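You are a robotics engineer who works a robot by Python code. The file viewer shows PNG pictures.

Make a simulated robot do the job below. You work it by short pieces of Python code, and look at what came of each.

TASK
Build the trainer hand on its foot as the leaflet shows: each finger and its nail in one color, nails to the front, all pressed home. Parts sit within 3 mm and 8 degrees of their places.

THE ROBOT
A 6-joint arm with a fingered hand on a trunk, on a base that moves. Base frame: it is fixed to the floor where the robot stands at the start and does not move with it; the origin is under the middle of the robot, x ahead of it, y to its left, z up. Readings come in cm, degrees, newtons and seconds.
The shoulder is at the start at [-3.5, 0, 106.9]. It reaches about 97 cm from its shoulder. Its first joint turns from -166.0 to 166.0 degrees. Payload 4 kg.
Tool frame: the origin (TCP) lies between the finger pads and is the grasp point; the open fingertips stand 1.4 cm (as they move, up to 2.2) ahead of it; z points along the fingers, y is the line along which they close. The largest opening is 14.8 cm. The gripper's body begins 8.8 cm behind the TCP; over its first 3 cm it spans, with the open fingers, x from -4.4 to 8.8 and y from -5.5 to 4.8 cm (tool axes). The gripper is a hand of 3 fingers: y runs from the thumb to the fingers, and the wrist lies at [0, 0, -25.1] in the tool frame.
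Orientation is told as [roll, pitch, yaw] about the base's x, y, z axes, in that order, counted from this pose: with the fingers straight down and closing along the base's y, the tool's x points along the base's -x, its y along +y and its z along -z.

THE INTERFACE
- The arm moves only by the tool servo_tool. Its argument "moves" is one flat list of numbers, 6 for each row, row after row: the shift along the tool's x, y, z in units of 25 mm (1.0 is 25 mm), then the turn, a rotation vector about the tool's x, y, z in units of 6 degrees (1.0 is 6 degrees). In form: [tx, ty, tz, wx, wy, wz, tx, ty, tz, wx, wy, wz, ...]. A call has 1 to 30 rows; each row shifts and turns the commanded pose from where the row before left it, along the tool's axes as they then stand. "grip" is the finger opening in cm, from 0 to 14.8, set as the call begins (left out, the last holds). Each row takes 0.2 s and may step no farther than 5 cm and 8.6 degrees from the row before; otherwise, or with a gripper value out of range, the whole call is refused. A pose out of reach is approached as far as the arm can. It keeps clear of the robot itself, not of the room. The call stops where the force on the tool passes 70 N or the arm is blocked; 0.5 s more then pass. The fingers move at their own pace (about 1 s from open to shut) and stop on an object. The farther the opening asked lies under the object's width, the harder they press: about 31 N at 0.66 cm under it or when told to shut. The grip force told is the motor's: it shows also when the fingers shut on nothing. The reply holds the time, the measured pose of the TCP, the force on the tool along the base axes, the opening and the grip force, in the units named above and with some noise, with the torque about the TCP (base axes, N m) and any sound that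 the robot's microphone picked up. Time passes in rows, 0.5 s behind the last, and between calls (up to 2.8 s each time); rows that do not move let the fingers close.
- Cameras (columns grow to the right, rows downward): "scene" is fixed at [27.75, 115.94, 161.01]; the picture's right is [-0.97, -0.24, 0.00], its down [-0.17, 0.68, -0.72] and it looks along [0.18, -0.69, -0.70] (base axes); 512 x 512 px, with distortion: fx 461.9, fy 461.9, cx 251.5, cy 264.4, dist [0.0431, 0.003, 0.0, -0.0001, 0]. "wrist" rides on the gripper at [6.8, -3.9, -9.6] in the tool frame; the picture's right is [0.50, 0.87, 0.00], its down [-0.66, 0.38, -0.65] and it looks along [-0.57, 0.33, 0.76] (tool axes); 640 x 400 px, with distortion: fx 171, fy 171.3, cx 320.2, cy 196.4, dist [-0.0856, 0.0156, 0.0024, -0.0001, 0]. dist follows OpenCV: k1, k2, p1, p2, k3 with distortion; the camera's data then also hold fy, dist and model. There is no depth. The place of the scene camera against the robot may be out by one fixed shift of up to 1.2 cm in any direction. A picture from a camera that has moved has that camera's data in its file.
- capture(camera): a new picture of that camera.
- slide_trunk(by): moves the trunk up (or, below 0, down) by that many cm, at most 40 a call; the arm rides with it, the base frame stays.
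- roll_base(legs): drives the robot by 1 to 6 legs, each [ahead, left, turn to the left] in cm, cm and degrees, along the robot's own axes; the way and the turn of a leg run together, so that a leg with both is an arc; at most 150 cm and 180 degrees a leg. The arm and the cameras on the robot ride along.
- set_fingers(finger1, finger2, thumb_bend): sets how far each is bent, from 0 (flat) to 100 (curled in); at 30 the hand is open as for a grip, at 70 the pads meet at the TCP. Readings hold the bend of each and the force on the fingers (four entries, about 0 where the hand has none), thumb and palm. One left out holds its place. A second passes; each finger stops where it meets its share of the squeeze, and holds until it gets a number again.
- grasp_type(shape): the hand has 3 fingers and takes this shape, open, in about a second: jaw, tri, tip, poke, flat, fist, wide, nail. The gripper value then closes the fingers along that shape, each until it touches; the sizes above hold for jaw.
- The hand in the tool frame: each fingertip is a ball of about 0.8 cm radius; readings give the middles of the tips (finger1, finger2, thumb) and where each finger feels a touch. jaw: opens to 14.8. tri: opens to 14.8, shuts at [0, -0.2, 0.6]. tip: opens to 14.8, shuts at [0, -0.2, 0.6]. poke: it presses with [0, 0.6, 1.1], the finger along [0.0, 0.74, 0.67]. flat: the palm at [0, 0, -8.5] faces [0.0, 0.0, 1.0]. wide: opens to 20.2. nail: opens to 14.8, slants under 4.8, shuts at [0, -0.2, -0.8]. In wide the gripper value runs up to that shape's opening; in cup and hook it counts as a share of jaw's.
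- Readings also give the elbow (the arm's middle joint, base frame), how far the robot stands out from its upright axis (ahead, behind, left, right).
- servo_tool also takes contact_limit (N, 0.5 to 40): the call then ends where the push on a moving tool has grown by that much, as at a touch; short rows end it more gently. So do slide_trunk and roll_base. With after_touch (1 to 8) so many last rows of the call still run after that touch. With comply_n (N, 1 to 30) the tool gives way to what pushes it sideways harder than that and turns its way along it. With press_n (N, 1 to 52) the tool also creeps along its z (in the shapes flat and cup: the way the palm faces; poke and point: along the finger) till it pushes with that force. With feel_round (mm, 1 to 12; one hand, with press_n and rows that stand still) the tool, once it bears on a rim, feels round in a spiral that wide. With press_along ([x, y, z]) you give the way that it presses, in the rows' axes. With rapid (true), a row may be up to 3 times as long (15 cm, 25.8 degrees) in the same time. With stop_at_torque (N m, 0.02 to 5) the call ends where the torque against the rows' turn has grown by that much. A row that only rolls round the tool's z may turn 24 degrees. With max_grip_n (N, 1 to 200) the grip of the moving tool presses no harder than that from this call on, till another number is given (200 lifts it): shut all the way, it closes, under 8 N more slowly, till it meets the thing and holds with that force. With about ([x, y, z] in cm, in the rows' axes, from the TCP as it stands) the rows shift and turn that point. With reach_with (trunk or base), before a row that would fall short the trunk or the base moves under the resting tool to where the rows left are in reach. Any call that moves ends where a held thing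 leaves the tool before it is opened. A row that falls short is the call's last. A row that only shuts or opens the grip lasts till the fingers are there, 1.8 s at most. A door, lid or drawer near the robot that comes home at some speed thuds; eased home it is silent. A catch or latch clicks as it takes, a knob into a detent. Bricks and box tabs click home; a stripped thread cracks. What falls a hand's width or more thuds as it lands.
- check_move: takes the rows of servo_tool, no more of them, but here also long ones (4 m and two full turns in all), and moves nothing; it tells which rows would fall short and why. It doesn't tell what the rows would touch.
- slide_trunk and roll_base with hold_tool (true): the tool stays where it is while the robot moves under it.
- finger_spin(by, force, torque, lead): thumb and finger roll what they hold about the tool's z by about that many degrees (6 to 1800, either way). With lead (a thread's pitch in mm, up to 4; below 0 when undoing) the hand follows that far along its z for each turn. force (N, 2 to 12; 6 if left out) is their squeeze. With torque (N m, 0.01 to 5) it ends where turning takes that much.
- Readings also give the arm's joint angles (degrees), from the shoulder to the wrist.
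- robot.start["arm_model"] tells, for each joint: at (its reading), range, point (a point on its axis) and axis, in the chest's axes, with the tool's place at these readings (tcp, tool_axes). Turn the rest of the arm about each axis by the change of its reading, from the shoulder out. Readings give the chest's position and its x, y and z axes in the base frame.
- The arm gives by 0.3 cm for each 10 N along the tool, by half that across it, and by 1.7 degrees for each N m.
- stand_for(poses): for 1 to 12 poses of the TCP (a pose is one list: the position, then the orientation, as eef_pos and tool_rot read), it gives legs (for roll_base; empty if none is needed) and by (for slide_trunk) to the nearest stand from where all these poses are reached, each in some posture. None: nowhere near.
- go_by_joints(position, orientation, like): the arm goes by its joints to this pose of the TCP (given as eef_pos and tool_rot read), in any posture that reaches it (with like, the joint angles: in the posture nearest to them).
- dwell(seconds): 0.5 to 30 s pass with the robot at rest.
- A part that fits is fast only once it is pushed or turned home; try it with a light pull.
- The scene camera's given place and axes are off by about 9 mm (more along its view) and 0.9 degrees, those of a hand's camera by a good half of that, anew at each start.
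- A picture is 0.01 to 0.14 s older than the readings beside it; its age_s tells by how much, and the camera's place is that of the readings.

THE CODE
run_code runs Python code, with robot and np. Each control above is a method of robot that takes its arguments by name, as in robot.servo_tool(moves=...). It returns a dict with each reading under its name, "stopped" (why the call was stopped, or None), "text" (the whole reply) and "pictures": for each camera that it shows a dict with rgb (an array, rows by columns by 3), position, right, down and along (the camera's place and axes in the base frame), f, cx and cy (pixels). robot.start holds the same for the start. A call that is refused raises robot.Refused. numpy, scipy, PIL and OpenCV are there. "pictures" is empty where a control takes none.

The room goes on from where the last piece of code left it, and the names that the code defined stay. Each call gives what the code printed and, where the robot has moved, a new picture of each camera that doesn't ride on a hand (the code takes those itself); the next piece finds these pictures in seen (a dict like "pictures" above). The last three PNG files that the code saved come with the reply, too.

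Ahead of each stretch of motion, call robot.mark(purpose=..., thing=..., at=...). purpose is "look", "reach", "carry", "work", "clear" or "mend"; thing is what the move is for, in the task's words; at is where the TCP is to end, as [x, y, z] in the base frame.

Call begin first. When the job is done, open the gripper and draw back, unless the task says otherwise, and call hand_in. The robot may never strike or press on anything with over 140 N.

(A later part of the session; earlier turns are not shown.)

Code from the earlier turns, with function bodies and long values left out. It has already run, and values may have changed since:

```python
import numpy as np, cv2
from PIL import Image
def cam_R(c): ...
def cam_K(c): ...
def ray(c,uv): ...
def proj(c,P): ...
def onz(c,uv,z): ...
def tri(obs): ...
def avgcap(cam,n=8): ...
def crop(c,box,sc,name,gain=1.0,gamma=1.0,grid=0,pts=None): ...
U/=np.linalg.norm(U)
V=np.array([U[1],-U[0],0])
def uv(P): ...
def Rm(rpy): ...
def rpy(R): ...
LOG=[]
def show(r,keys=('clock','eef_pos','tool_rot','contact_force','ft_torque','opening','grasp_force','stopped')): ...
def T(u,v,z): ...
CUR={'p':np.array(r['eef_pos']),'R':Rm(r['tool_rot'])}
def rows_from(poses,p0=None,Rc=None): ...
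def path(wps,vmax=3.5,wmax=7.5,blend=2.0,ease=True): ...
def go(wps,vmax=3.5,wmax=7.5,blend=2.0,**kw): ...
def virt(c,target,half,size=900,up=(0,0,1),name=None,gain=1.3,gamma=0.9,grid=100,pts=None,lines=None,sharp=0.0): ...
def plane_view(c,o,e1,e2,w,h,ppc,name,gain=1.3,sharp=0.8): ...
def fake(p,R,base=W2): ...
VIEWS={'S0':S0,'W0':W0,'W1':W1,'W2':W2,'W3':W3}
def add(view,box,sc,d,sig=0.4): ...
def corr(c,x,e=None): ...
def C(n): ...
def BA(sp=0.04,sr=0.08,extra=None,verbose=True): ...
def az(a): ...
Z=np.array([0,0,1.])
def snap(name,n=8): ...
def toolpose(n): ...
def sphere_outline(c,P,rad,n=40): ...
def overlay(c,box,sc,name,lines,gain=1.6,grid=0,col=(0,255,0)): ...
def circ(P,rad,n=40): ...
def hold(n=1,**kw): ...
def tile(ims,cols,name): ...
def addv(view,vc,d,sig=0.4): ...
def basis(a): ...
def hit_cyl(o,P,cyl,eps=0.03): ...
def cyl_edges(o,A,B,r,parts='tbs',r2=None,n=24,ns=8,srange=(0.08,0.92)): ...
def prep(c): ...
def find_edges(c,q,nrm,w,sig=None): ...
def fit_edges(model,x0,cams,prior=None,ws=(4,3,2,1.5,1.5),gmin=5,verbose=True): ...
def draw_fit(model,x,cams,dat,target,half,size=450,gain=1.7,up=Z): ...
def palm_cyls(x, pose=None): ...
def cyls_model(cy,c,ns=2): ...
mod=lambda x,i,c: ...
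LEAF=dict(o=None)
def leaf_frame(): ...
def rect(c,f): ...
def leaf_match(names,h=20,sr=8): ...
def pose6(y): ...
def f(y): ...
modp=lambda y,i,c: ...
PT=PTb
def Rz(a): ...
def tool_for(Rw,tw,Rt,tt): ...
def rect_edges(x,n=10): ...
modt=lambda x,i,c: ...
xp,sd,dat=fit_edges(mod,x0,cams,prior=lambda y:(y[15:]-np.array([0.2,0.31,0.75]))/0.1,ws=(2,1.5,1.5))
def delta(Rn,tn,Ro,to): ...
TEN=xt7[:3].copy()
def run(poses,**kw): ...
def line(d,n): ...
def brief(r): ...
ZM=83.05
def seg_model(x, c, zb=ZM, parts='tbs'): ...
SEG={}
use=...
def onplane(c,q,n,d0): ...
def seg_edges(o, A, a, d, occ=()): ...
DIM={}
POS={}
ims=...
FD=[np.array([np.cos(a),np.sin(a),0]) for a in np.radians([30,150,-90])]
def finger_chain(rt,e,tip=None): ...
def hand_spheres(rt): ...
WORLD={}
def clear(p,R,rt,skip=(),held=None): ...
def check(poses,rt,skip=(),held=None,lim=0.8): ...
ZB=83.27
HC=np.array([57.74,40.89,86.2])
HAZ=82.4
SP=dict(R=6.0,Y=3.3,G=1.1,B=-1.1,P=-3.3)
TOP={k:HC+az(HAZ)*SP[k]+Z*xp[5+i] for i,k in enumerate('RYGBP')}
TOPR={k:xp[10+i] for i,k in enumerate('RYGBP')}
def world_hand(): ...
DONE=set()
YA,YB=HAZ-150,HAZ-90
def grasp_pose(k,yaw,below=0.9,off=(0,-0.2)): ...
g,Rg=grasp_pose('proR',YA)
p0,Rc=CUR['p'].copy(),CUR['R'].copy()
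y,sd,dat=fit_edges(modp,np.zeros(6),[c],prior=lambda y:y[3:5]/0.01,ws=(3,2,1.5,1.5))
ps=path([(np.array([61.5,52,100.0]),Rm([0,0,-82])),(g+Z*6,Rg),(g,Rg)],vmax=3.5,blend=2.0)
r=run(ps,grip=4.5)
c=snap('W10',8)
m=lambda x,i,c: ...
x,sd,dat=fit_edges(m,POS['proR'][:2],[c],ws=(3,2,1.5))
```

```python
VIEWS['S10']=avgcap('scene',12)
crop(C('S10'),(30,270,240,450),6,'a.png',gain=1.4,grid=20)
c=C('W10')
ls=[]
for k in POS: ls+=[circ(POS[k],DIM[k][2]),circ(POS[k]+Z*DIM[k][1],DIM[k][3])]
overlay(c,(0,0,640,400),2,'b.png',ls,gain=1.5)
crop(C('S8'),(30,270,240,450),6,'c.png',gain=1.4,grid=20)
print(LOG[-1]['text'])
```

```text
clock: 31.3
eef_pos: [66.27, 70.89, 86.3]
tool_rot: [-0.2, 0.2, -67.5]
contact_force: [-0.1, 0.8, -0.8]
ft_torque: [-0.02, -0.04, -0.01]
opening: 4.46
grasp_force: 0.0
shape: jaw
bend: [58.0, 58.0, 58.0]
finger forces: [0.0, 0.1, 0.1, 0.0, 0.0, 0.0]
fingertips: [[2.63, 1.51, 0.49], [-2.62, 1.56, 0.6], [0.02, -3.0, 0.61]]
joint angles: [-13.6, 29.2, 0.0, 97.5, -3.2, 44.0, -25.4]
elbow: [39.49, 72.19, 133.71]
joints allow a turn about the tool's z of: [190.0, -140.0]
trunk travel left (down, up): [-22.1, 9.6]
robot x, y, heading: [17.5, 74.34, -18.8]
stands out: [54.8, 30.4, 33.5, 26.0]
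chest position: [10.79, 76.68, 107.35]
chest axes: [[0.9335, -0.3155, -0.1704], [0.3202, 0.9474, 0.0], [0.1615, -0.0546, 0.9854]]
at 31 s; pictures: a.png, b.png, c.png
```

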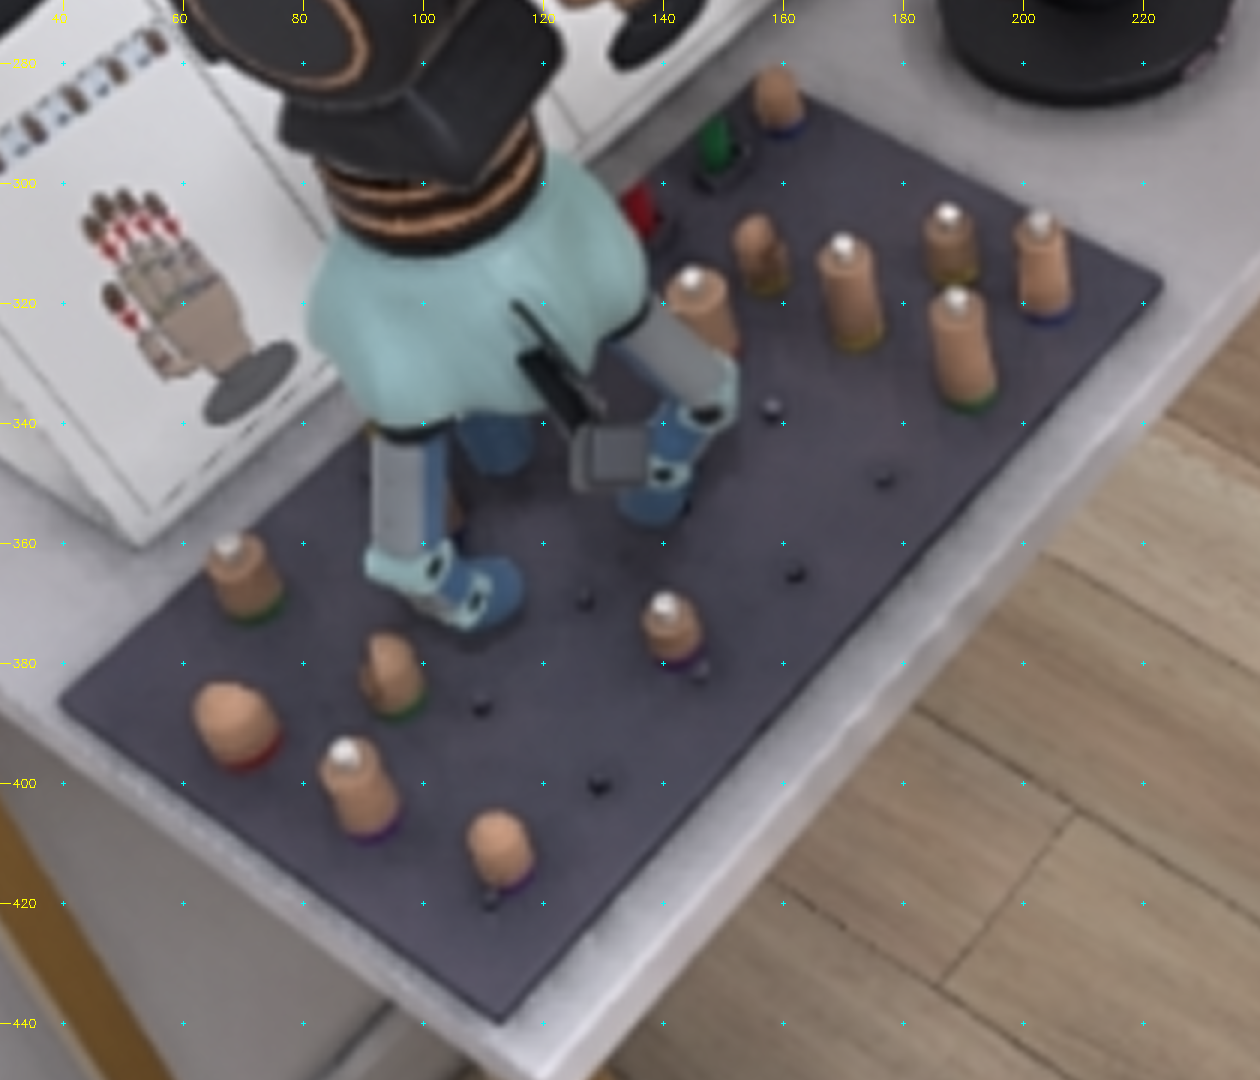

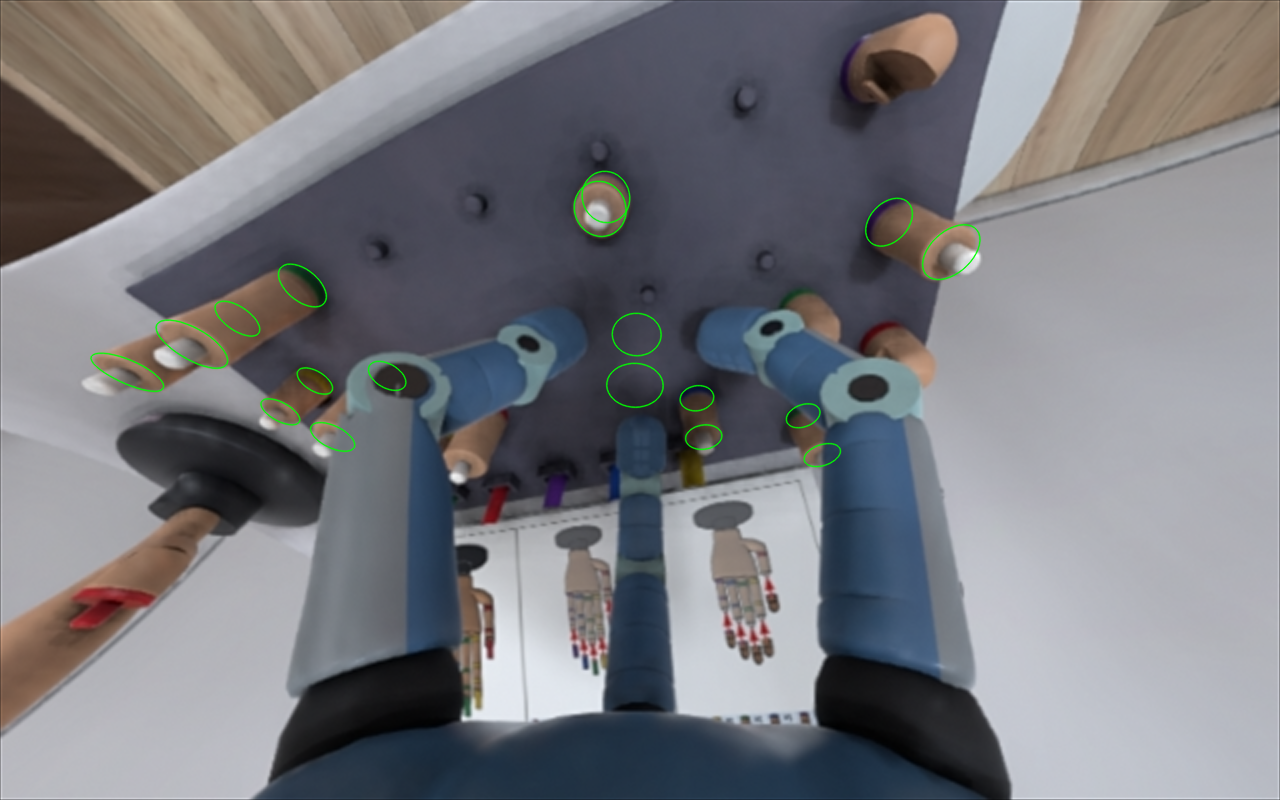

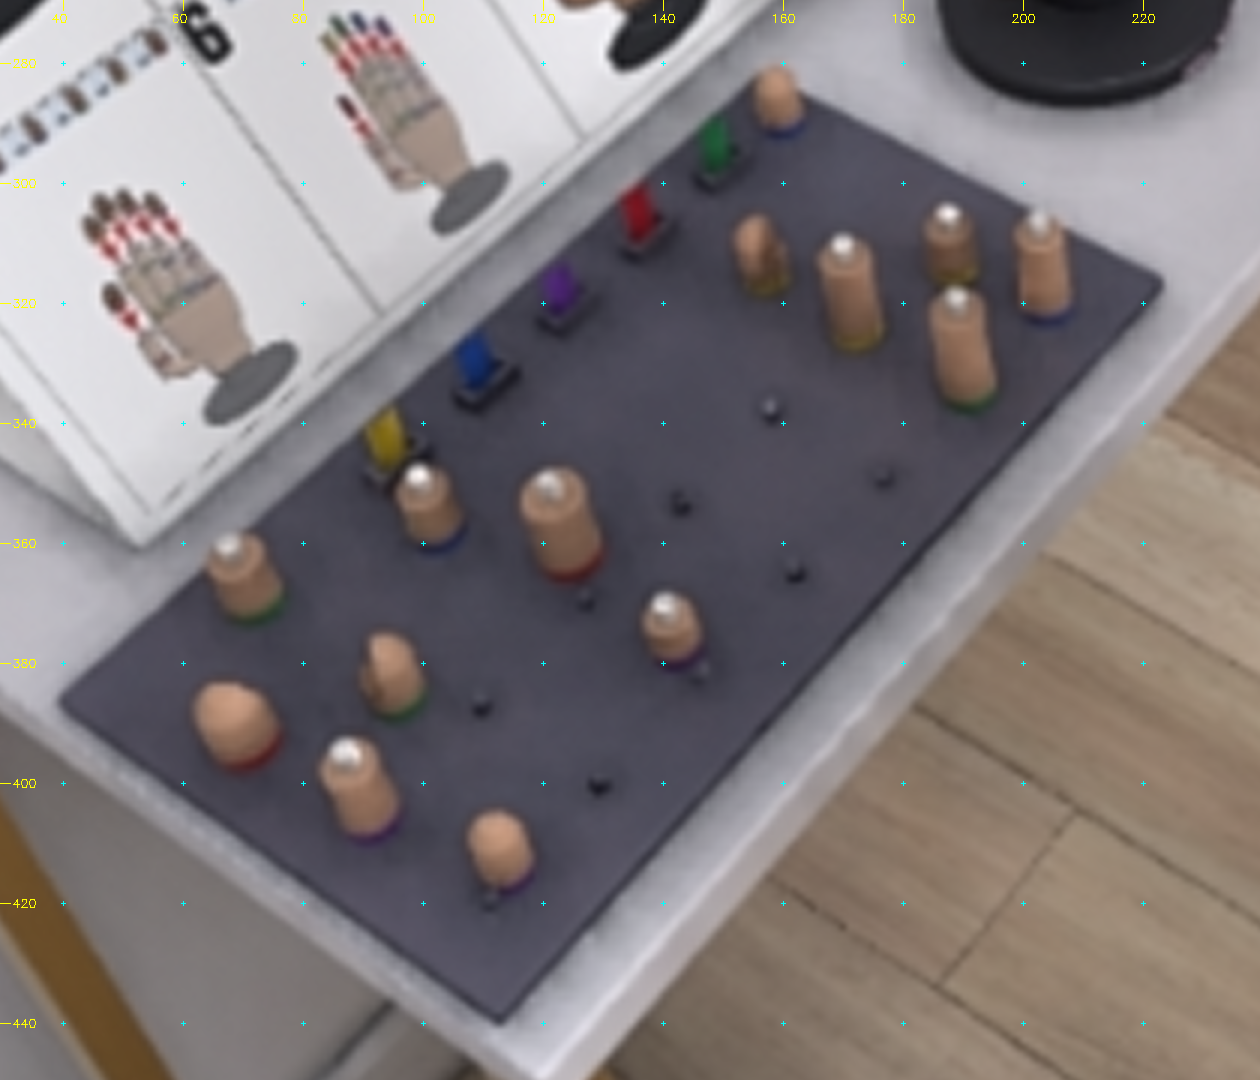

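```python
add('W10',(160,40),4,dict(midP=(555,272),midB=(772,735),proRn=(274,793)))
add('W10',(0,0),2,dict(proP=(966,262),proG=(170,358),midY=(267,423),proY=(321,451),proB=(97,386),m1=(126,289)),0.7)
add('S10',(30,270),6,dict(proRn=(692,279)))
def Cs(n): return C(n)
leaf_match(['W9','W10']); s=BA(sp=0.07,sr=0.1)
print(PT['proRn'],uv(PT['proRn']),PT['proR'])
ims=[]
c=C('W10')
for k in('tipP','tipG','tipR'):
    ims.append(virt(c,WORLD[k][0][0]+Z*1.4,2.5,450,gain=1.9,sharp=0.8,grid=0)['img'])
for n,k in(('W5','tipY'),('W8','tipB'),('W6','tipR'),('W7','tipY'),('W5','tipR'),('W4','tipY')):
    ims.append(virt(C(n),WORLD[k][0][0]+Z*1.4,2.5,450,gain=1.9,sharp=0.8,grid=0)['img'])
tile(ims,3,'a.png')
```

```text
W9 13; W10 5; 
wrist [ 0.063  0.195  0.079  0.158 -0.23  -0.367] +- [0.057 0.203 0.234 0.063 0.071 0.079]  tool shift [-0.141  0.154 -0.068] +- [0.055 0.056 0.305]
scene [-1.43  0.12  0.34  0.61  0.27  0.19]
S0 72 rms 0.12 [0. 0. 0. 0. 0. 0.]
W0 36 rms 0.17 [-0.03  0.   -0.   -0.01  0.03  0.05]
W1 44 rms 0.17 [ 0.02 -0.04  0.04 -0.02 -0.02 -0.07]
W2 41 rms 0.18 [-0.05 -0.01 -0.01  0.02  0.08 -0.08]
W3 47 rms 0.24 [ 0.02  0.07 -0.01  0.07  0.04  0.1 ]
W4 35 rms 0.2 [-0.04 -0.01  0.02 -0.01  0.05  0.01]
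W5 22 rms 0.23 [ 0.05  0.05  0.01 -0.01 -0.11 -0.02]
W6 34 rms 0.32 [ 0.04 -0.1  -0.09 -0.12  0.09  0.03]
W7 13 rms 0.16 [ 0.01 -0.01  0.03  0.03 -0.03  0.01]
W8 4 rms 0.16 [ 0.02  0.04 -0.04  0.07 -0.    0.  ]
W9 13 rms 0.36 [-0.02  0.    0.03  0.02 -0.03 -0.02]
W10 14 rms 0.22 [-0.03  0.01  0.01 -0.12 -0.11  0.01]
S10 1 rms 0.07 [0. 0. 0. 0. 0. 0.]
[64.9801399  61.72657192 87.49296574] [30.1 15.5 87.5] [66.08471154 70.59760263 87.4085757 ]
at 31 s; pictures: a.png
```

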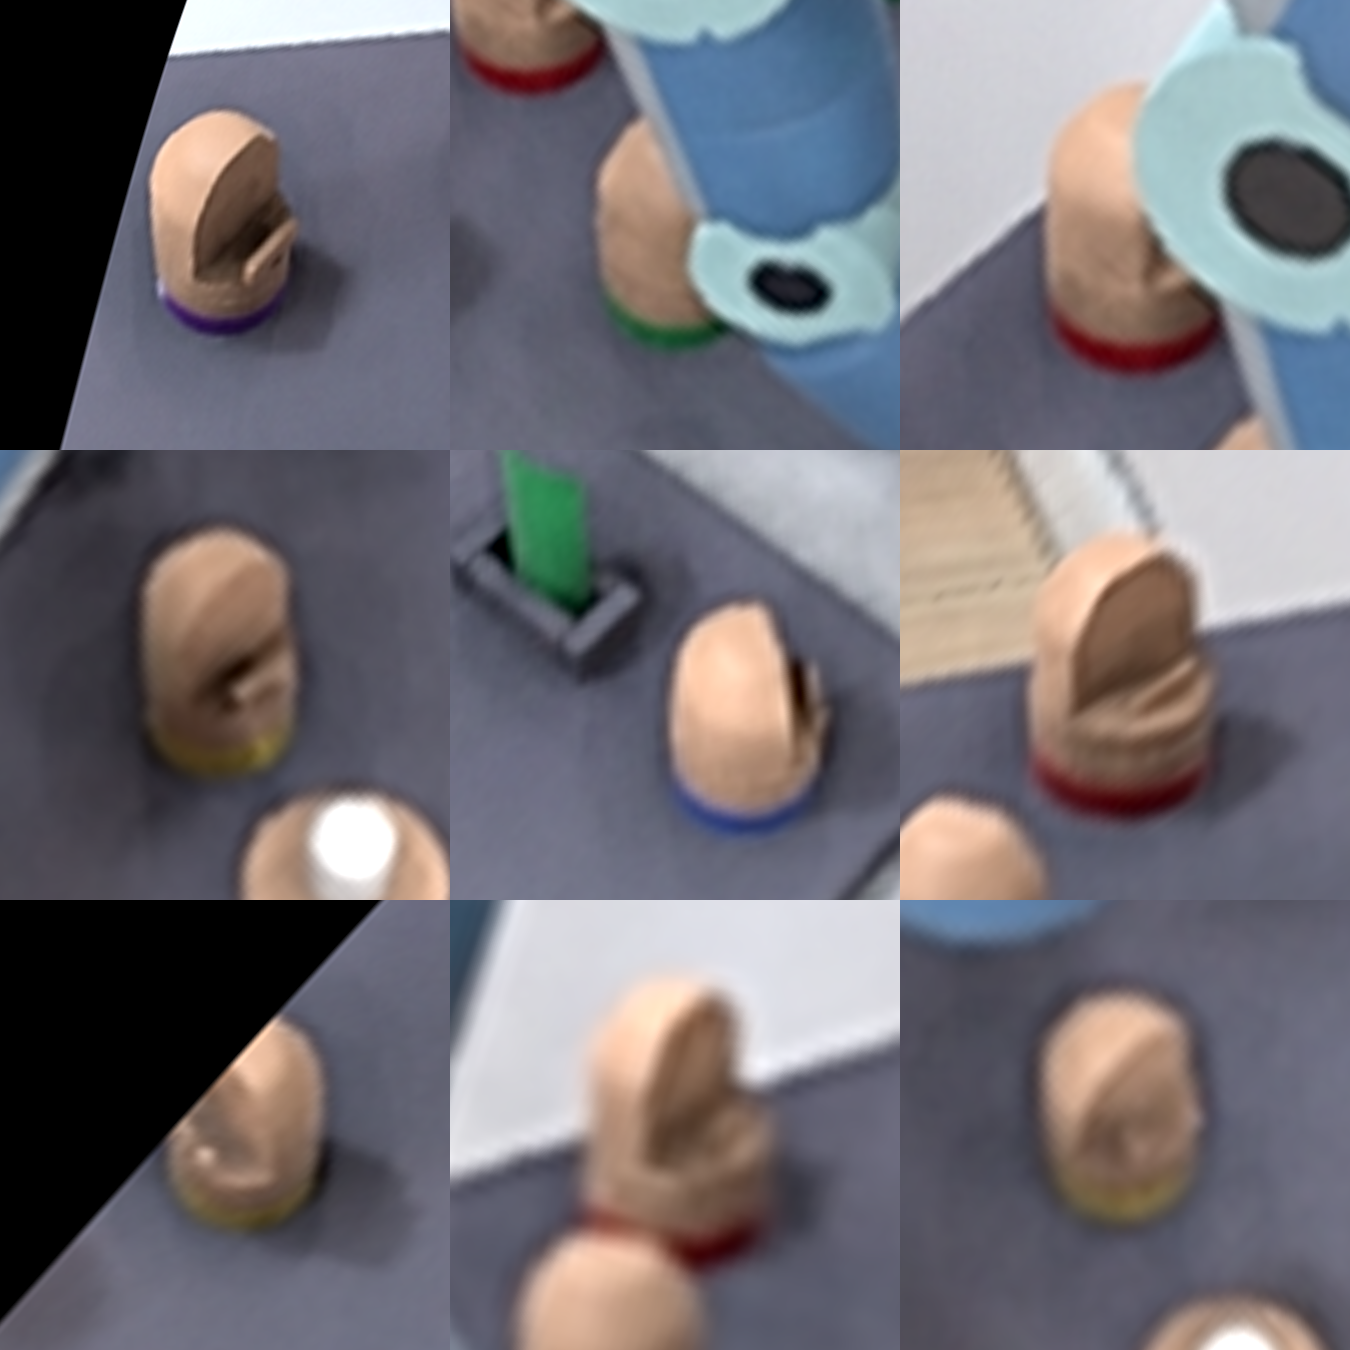

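```python
def finger_occ(n,pad=0.12):
    p,R=toolpose(n); out=[]
    for e,t in zip(FD,VIEWS[n]['rd']['fingertips']):
        ch=[p+R@q for q in finger_chain(np.array(t)@e,e,t)]; d=ch[0]-ch[1]; d/=np.linalg.norm(d)
        out+=[(ch[0]+d*0.6,ch[1]-d*0.8,1.0+pad),(ch[1],ch[2],1.15+pad),(ch[2]+R[:,2]*1.0,ch[3],1.35+pad)]
    return out
def seg_edges(o,A,a,d,occ=(),ring=(0,0.6)):
    B=A+a*d[1]
    P,Tn=cyl_edges(o,A,B,d[2],'ts',r2=d[3],n=16,ns=12); vis=~hit_cyl(o,P,(B,B+a*d[4],0.42))
    Ps=[P];Ts=[Tn]
    for h in ring:
        q,t=cyl_edges(o,A+a*h,B,d[2],'b',n=12); Ps.append(q);Ts.append(t)
    q,t=cyl_edges(o,B,B+a*d[4],0.31,'t',n=10); Ps.append(q);Ts.append(t)
    P=np.vstack(Ps);vis=np.r_[vis,np.ones(len(P)-len(vis),bool)]
    for cy in occ: vis&=~hit_cyl(o,P,cy,eps=-0.3)
    return P,np.vstack(Ts),vis
def locate(k,n,p0=None,draw=None):
    c=C(n); occ=finger_occ(n); p0=POS[k] if p0 is None else p0
    m=lambda x,i,c:seg_edges(c['position'],np.array([x[0],x[1],ZB]),Z,DIM[k],occ)
    x,sd,dat=fit_edges(m,p0[:2],[c],ws=(3,2,1.5,1.2))
    if draw is not None: draw+=draw_fit(m,x,[c],dat,np.array([x[0],x[1],ZB+DIM[k][1]/2]),3.2,450)
    return np.array([x[0],x[1],ZB])
def put_world(k): WORLD[k]=[(POS[k],DIM[k][1],DIM[k][3]),(POS[k],DIM[k][1]+0.85,0.32)]
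ims=[]
POS['proR']=np.array([PT['proRn'][0],PT['proRn'][1],ZB]); print(locate('proR','W10',draw=ims)); put_world('proR')
g,Rg=grasp_pose('proR',YA,off=(0,0))
ps=path([(g,Rg)],vmax=2.5); m=check(ps,3.0)
robot.mark(purpose='reach',thing='red base piece of the thumb',at=list(g))
if m>0.35:
    r=run(ps,contact_limit=3); brief(r)
    c=snap('W11',6); P=locate('proR','W11',draw=ims); p,R=toolpose('W11'); print(P,'in tool',R.T@(P-p))
    crop(c,(160,40,480,280),3,'b.png',gain=1.7)
tile(ims,2,'a.png')
```

```text
n [5] mad [0.25]
[60.70014661 71.47899682 83.27      ]
clearance {'proR': 0.79, 'proY': -0.44}
at 31 s; pictures: a.png
```

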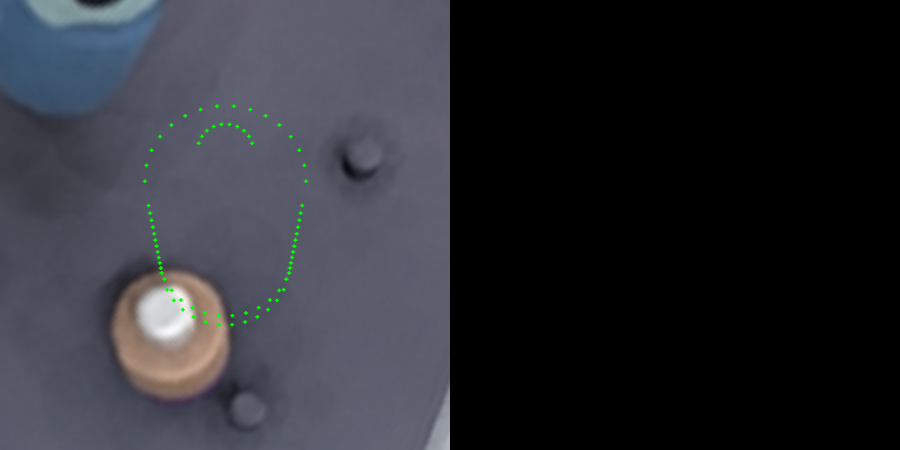

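```python
def fmask(c):
    if '_m' not in c:
        im=cv2.GaussianBlur(c['rgb'].astype(np.float32),(0,0),0.7); r_,g_,b_=im[...,0]+1,im[...,1]+1,im[...,2]+1
        m=((g_/r_>1.15)&(b_/r_>1.15)&(b_/g_<1.62)&(b_/g_>0.92)).astype(np.uint8)
        m=cv2.morphologyEx(m,cv2.MORPH_OPEN,np.ones((4,4))); n,lab,st,_=cv2.connectedComponentsWithStats(m); m=(st[lab,4]>250)&(lab>0)
        m=cv2.morphologyEx(m.astype(np.uint8),cv2.MORPH_CLOSE,np.ones((5,5)))
        from scipy.ndimage import binary_fill_holes
        h=binary_fill_holes(m)&(m==0); n,lab,st,_=cv2.connectedComponentsWithStats(h.astype(np.uint8)); m=(m>0)|(h&(st[lab,4]<600))
        c['_m']=cv2.dilate(m.astype(np.uint8),cv2.getStructuringElement(cv2.MORPH_ELLIPSE,(5,5)))
    return c['_m']
def unmasked(c,P):
    q=np.round(proj(c,P)).astype(int); m=fmask(c); ok=(q[:,0]>=0)&(q[:,0]<m.shape[1])&(q[:,1]>=0)&(q[:,1]<m.shape[0])
    return ok&(m[np.clip(q[:,1],0,m.shape[0]-1),np.clip(q[:,0],0,m.shape[1]-1)]==0)
def masked(model):
    def f(x,i,c):
        P,Tn,vis=model(x,i,c); return P,Tn,vis&unmasked(c,P)
    return f
def locate(k,n,p0=None,draw=None):
    c=C(n); p0=POS[k] if p0 is None else p0
    m=masked(lambda x,i,c:seg_edges(c['position'],np.array([x[0],x[1],ZB]),Z,DIM[k]))
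    x,sd,dat=fit_edges(m,p0[:2],[c],prior=lambda y:(y-p0[:2])/0.3,ws=(3,2,1.5,1.2))
    if draw is not None: draw+=draw_fit(m,x,[c],dat,np.array([x[0],x[1],ZB+DIM[k][1]/2]),3.2,450)
    return np.array([x[0],x[1],ZB])
ims=[]; print(locate('proR','W10',draw=ims),POS['proR'])
def top_view(c,z,u0,u1,v0,v1,ppc,name=None,gain=1.7):
    o=plane_view(c,T(u1,v1,z),-U,-V,u1-u0,v1-v0,ppc,None,gain=gain); o=np.ascontiguousarray(o)
    for u in range(int(np.ceil(u0)),int(u1)+1):
        if u%2==0: cv2.putText(o,str(u),(int((u1-u)*ppc)-8,12),0,0.4,(255,255,0),1)
        for v in range(int(np.ceil(v0)),int(v1)+1): cv2.circle(o,(int((u1-u)*ppc),int((v1-v)*ppc)),1,(0,255,255),-1)
    for v in range(int(np.ceil(v0)),int(v1)+1):
        if v%2==0: cv2.putText(o,str(v),(0,int((v1-v)*ppc)+4),0,0.4,(255,255,0),1)
    if name: Image.fromarray(o).save(name)
    return o
tile([top_view(C(n),ZB,18,52,4,25,36) for n in('W3','S8')],1,'b.png')
c=C('W10'); Image.fromarray(np.clip(c['rgb']*(1.6-0.9*fmask(c)[...,None]),0,255).astype(np.uint8)).resize((1280,800)).save('c.png')
tile(ims,1,'a.png')
```

```text
n [32] mad [0.13]
[65.08462066 61.53618815 83.27      ] [64.9801399  61.72657192 83.27      ]
at 31 s; pictures: b.png, c.png, a.png
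```

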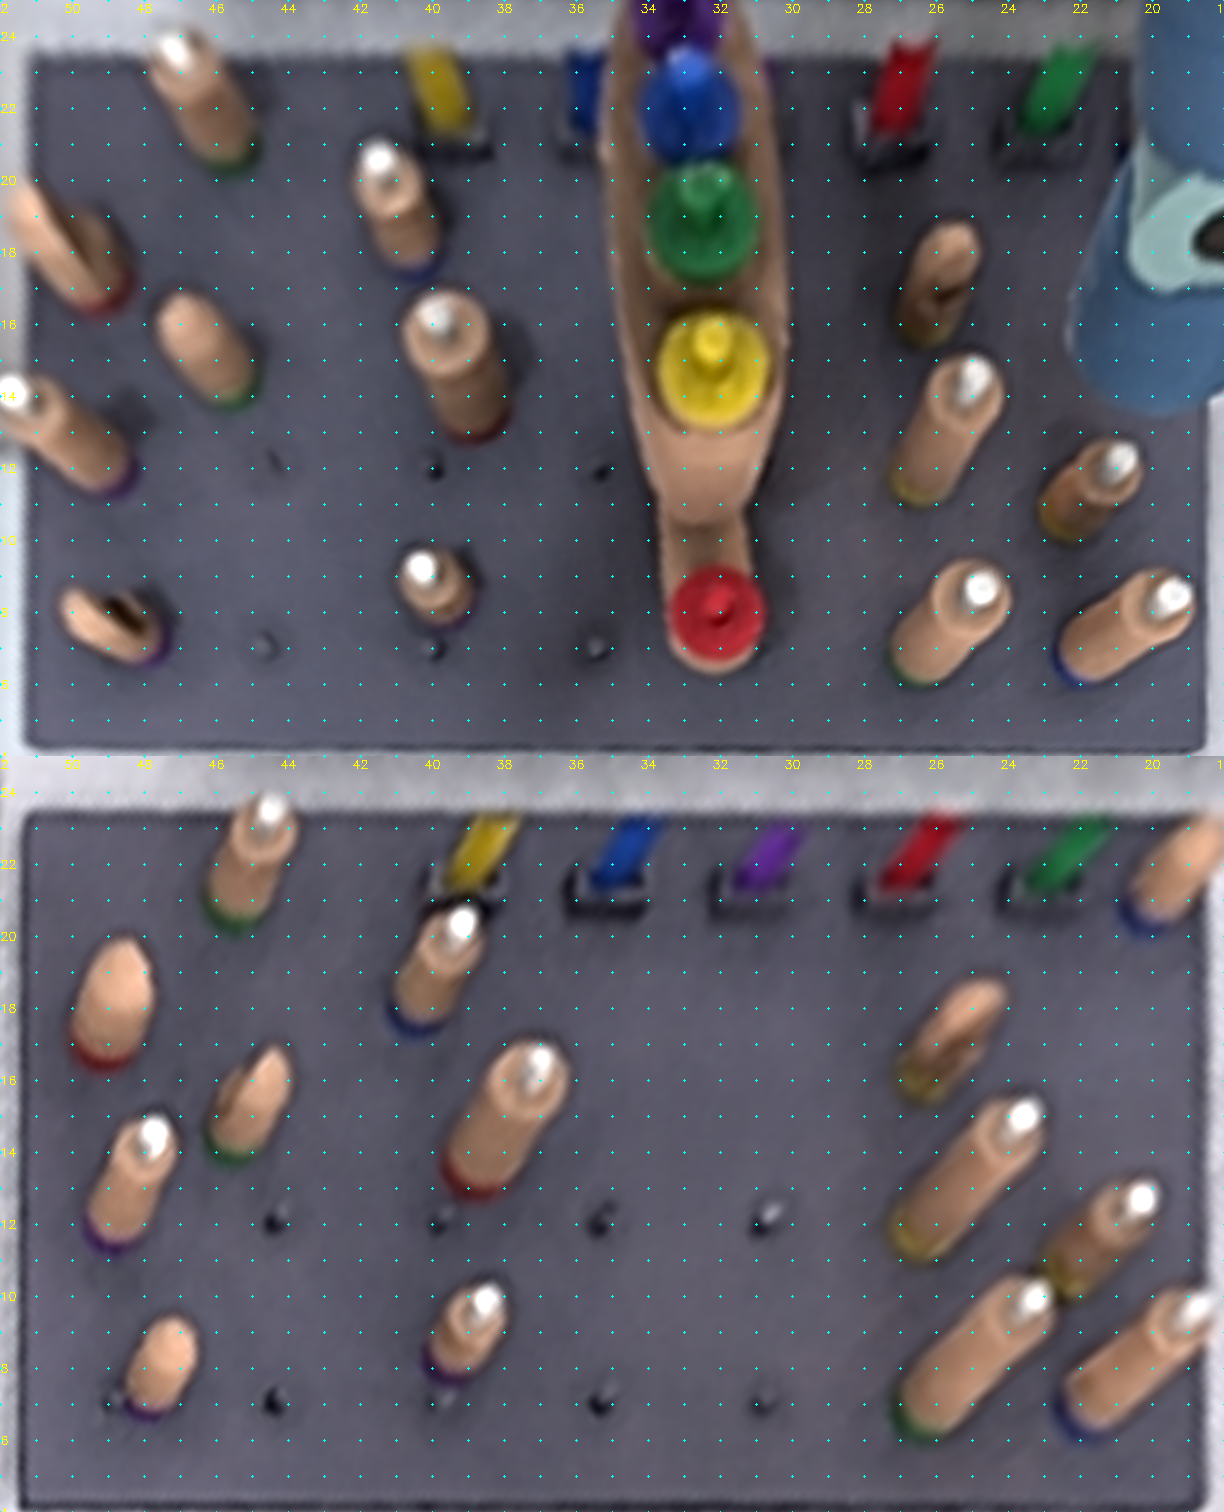

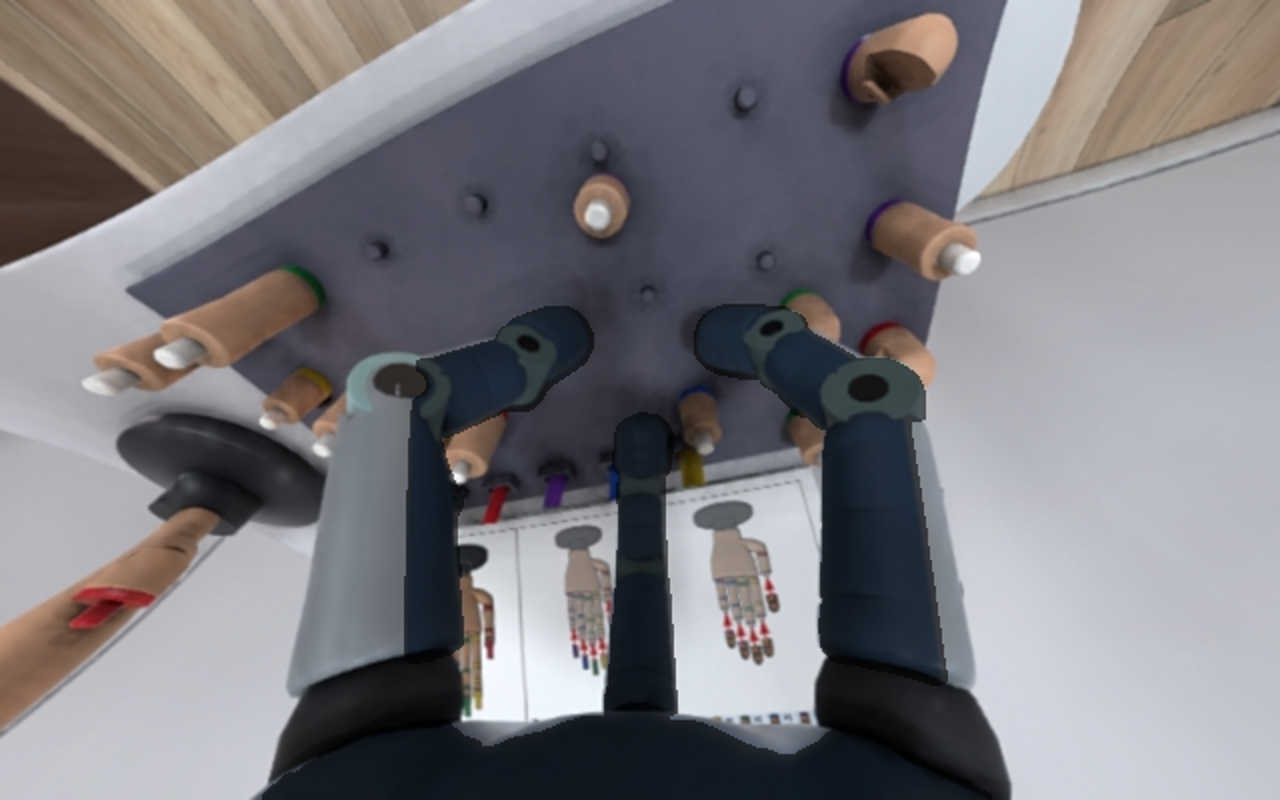

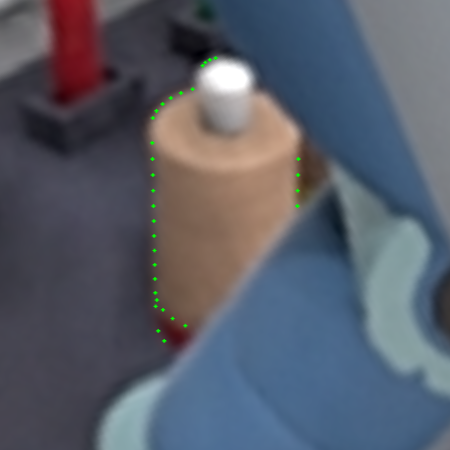

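```python
for k,u,v in(('tipB',19.95,20.9),('tipY',26.3,16.2),('tipG',45.5,14.5),('tipR',49.2,17.2),('tipP',48.0,7.45)): POS[k]=T(u,v,ZB); WORLD[k]=[(POS[k],2.6,0.95 if k=='tipR' else 0.82)]
for k,u in(('nailG',23.2),('nailR',27.2),('nailP',31.2),('nailB',35.2),('nailY',39.2)): POS[k]=T(u,21.3,ZB); WORLD[k]=[(POS[k],3.0,0.6),(POS[k],0.8,1.2)]
POS['proR']=np.array([65.03,61.63,ZB]); put_world('proR')
def yaw_scan(k,rt,yaws,below=0.9):
    out=[]
    for y in yaws:
        g,Rg=grasp_pose(k,y,below,off=(0,0)); d=clear(g,Rg,rt,skip=(k,)); d.pop('mat'); j=min(d,key=d.get); out.append((y,j,round(float(d[j]),2)))
    print(out)
yaw_scan('proR',3.0,range(-110,-20,10))
best=None
for y in(-80,-85,-90,-95):
    g,Rg=grasp_pose('proR',y,off=(0,0)); p0=CUR['p']
    print(y); check(path([(g,Rg)],vmax=2.5),3.0); check(path([(p0*0.75+g*0.25+Z*3.5,Rm([0,0,-72])),(g+Z*3.7,Rg),(g,Rg)],vmax=2.5,blend=1.5),3.0)
```

```text
[(-110, 'tipY', -0.31), (-100, 'tipY', 0.19), (-90, 'proY', 0.51), (-80, 'proY', -0.05), (-70, 'proY', -0.42), (-60, 'proY', -0.41), (-50, 'proY', -0.05), (-40, 'tipY', 0.3), (-30, 'tipY', -0.21)]
-80
clearance {'proR': 0.51, 'proY': -0.05}
clearance {'proY': -0.05}
-85
clearance {'proR': 0.34, 'proY': 0.21}
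clearance {'proY': 0.21}
-90
clearance {'proR': 0.17, 'proY': 0.51, 'tipY': 0.71}
clearance {'proY': 0.51, 'tipY': 0.71}
-95
clearance {'proR': -0.01, 'tipY': 0.45}
clearance {'tipY': 0.45}
at 31 s; pictures: none, as the robot has not moved
```

```python
g,Rg=grasp_pose('proR',-91,off=(0,0)); p0=CUR['p']
ps=path([(p0*0.6+g*0.4+Z*3.5,Rm([0,0,-78])),(g+Z*3.7,Rg),(g,Rg)],vmax=2.5,blend=1.5); check(ps,2.75)
robot.mark(purpose='reach',thing='red base piece of the thumb',at=list(g))
r=run(ps,grip=4.0); brief(r); print(r['fingertips'],r['bend'])
ims=[]
c=snap('W11',6); P=locate('proR','W11',draw=ims); p,R=toolpose('W11'); print(P,'in tool',R.T@(P-p))
crop(c,(160,40,480,280),3,'b.png',gain=1.7)
tile(ims,1,'a.png')
```

```text
clearance {'proY': 0.65, 'tipY': 0.67}
t 33.2 pos [65.14, 61.74, 86.32] rot [0.1, 0.1, -91.1] F [0.1, 0.0, 0.0] mF None M [-0.02, 0.01, 0.0] open 4.05 gf 0.1 heard None stop 
[[2.37, 1.34, 0.51], [-2.42, 1.4, 0.63], [0.02, -2.8, 0.6]] [60.0, 59.0, 59.0]
n [66] mad [0.21]
[65.29215443 61.65929825 83.27      ] in tool [-0.17328905  0.19388859  3.06752573]
at 33 s; pictures: scene, b.png, a.png
```

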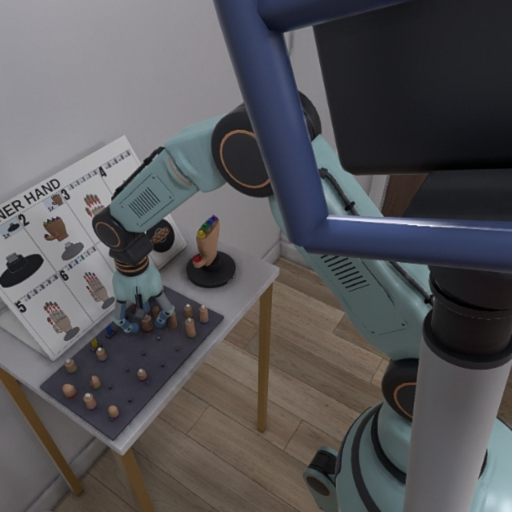

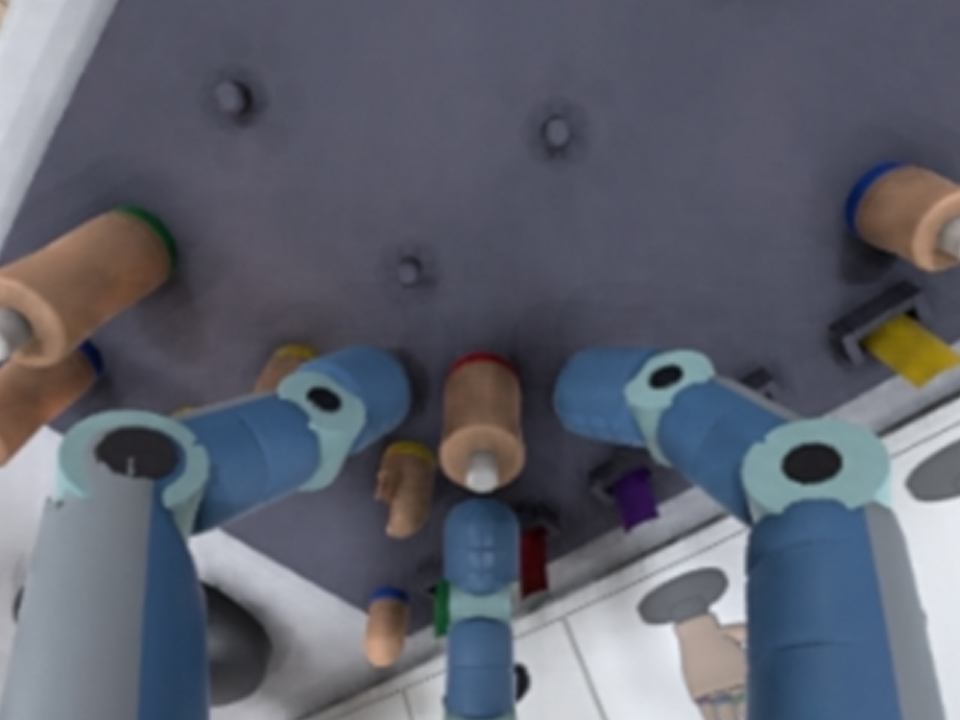

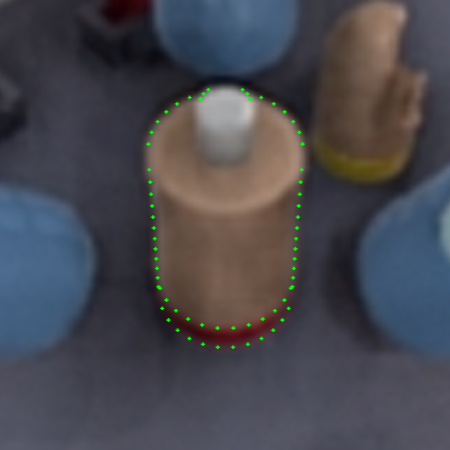

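```python
r=run([(CUR['p']+CUR['R']@np.array([-0.1,0.1,0]),CUR['R'].copy())]+[(CUR['p']+CUR['R']@np.array([-0.1,0.1,0]),CUR['R'].copy())]*3,grip=0.0,max_grip_n=14); brief(r); print(r['fingertips'],r['bend'],r['finger forces'],r.get('touch'))
c=snap('W12',6)
def axis_of(y): a=np.array([np.tan(np.radians(y[0])),np.tan(np.radians(y[1])),-1.]); return a/np.linalg.norm(a)
def inhand(k,n,A0,a0=(0,0),zs=0.1,draw=None):
    """bottom point and axis of the held piece in the tool frame of view n"""
    c=C(n); p,R=toolpose(n)
    m=masked(lambda y,i,c:seg_edges(c['position'],p+R@y[:3],R@axis_of(y[3:]),DIM[k]))
    y0=np.r_[A0,a0]
    y,sd,dat=fit_edges(m,y0,[c],prior=lambda y:(y-y0)/np.array([0.4,0.4,zs,8,8]),ws=(4,3,2,1.5,1.2))
    if draw is not None: draw+=draw_fit(m,y,[c],dat,p+R@(y[:3]+axis_of(y[3:])*DIM[k][1]*0.3),3.5,500)
    print('in hand',np.round(y,2),'+-',np.round(sd,2),' at tips',np.round(y[:3]+axis_of(y[3:])*(y[2]-0.5),2)); return y
ims=[]; y=inhand('proR','W12',[0,0,3.05],draw=ims); y=inhand('proR','W12',[0,0,3.05],zs=2,draw=ims); tile(ims,2,'a.png')
```

```text
t 34.5 pos [65.13, 61.7, 86.44] rot [0.1, 0.1, -91.1] F [-0.5, -0.7, 0.3] mF [0.2, -0.22, 0.32] M [0.0, 0.01, 0.05] open 1.48 gf 14.2 heard None stop 
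[[1.49, 0.82, 0.59], [-1.51, 0.85, 0.6], [0.03, -1.35, 0.59]] [66.0, 65.0, 66.0] [4.9, 5.2, 0.0, 0.0, 5.1, 0.1] [[0.93, 0.59, 0.58], [-0.9, 0.6, 0.6], [-0.09, -0.91, 0.61]]
n [35] mad [0.13]
in hand [-0.12  0.29  3.01  0.99 -0.11] +- [0.03 0.02 0.07 0.81 0.61]  at tips [-0.07  0.29  0.5 ]
n [24] mad [0.14]
in hand [ 0.26  0.    2.88 -4.58  4.4 ] +- [0.03 0.03 0.17 3.32 2.09]  at tips [0.07 0.19 0.51]
at 34 s; pictures: scene, a.png
```

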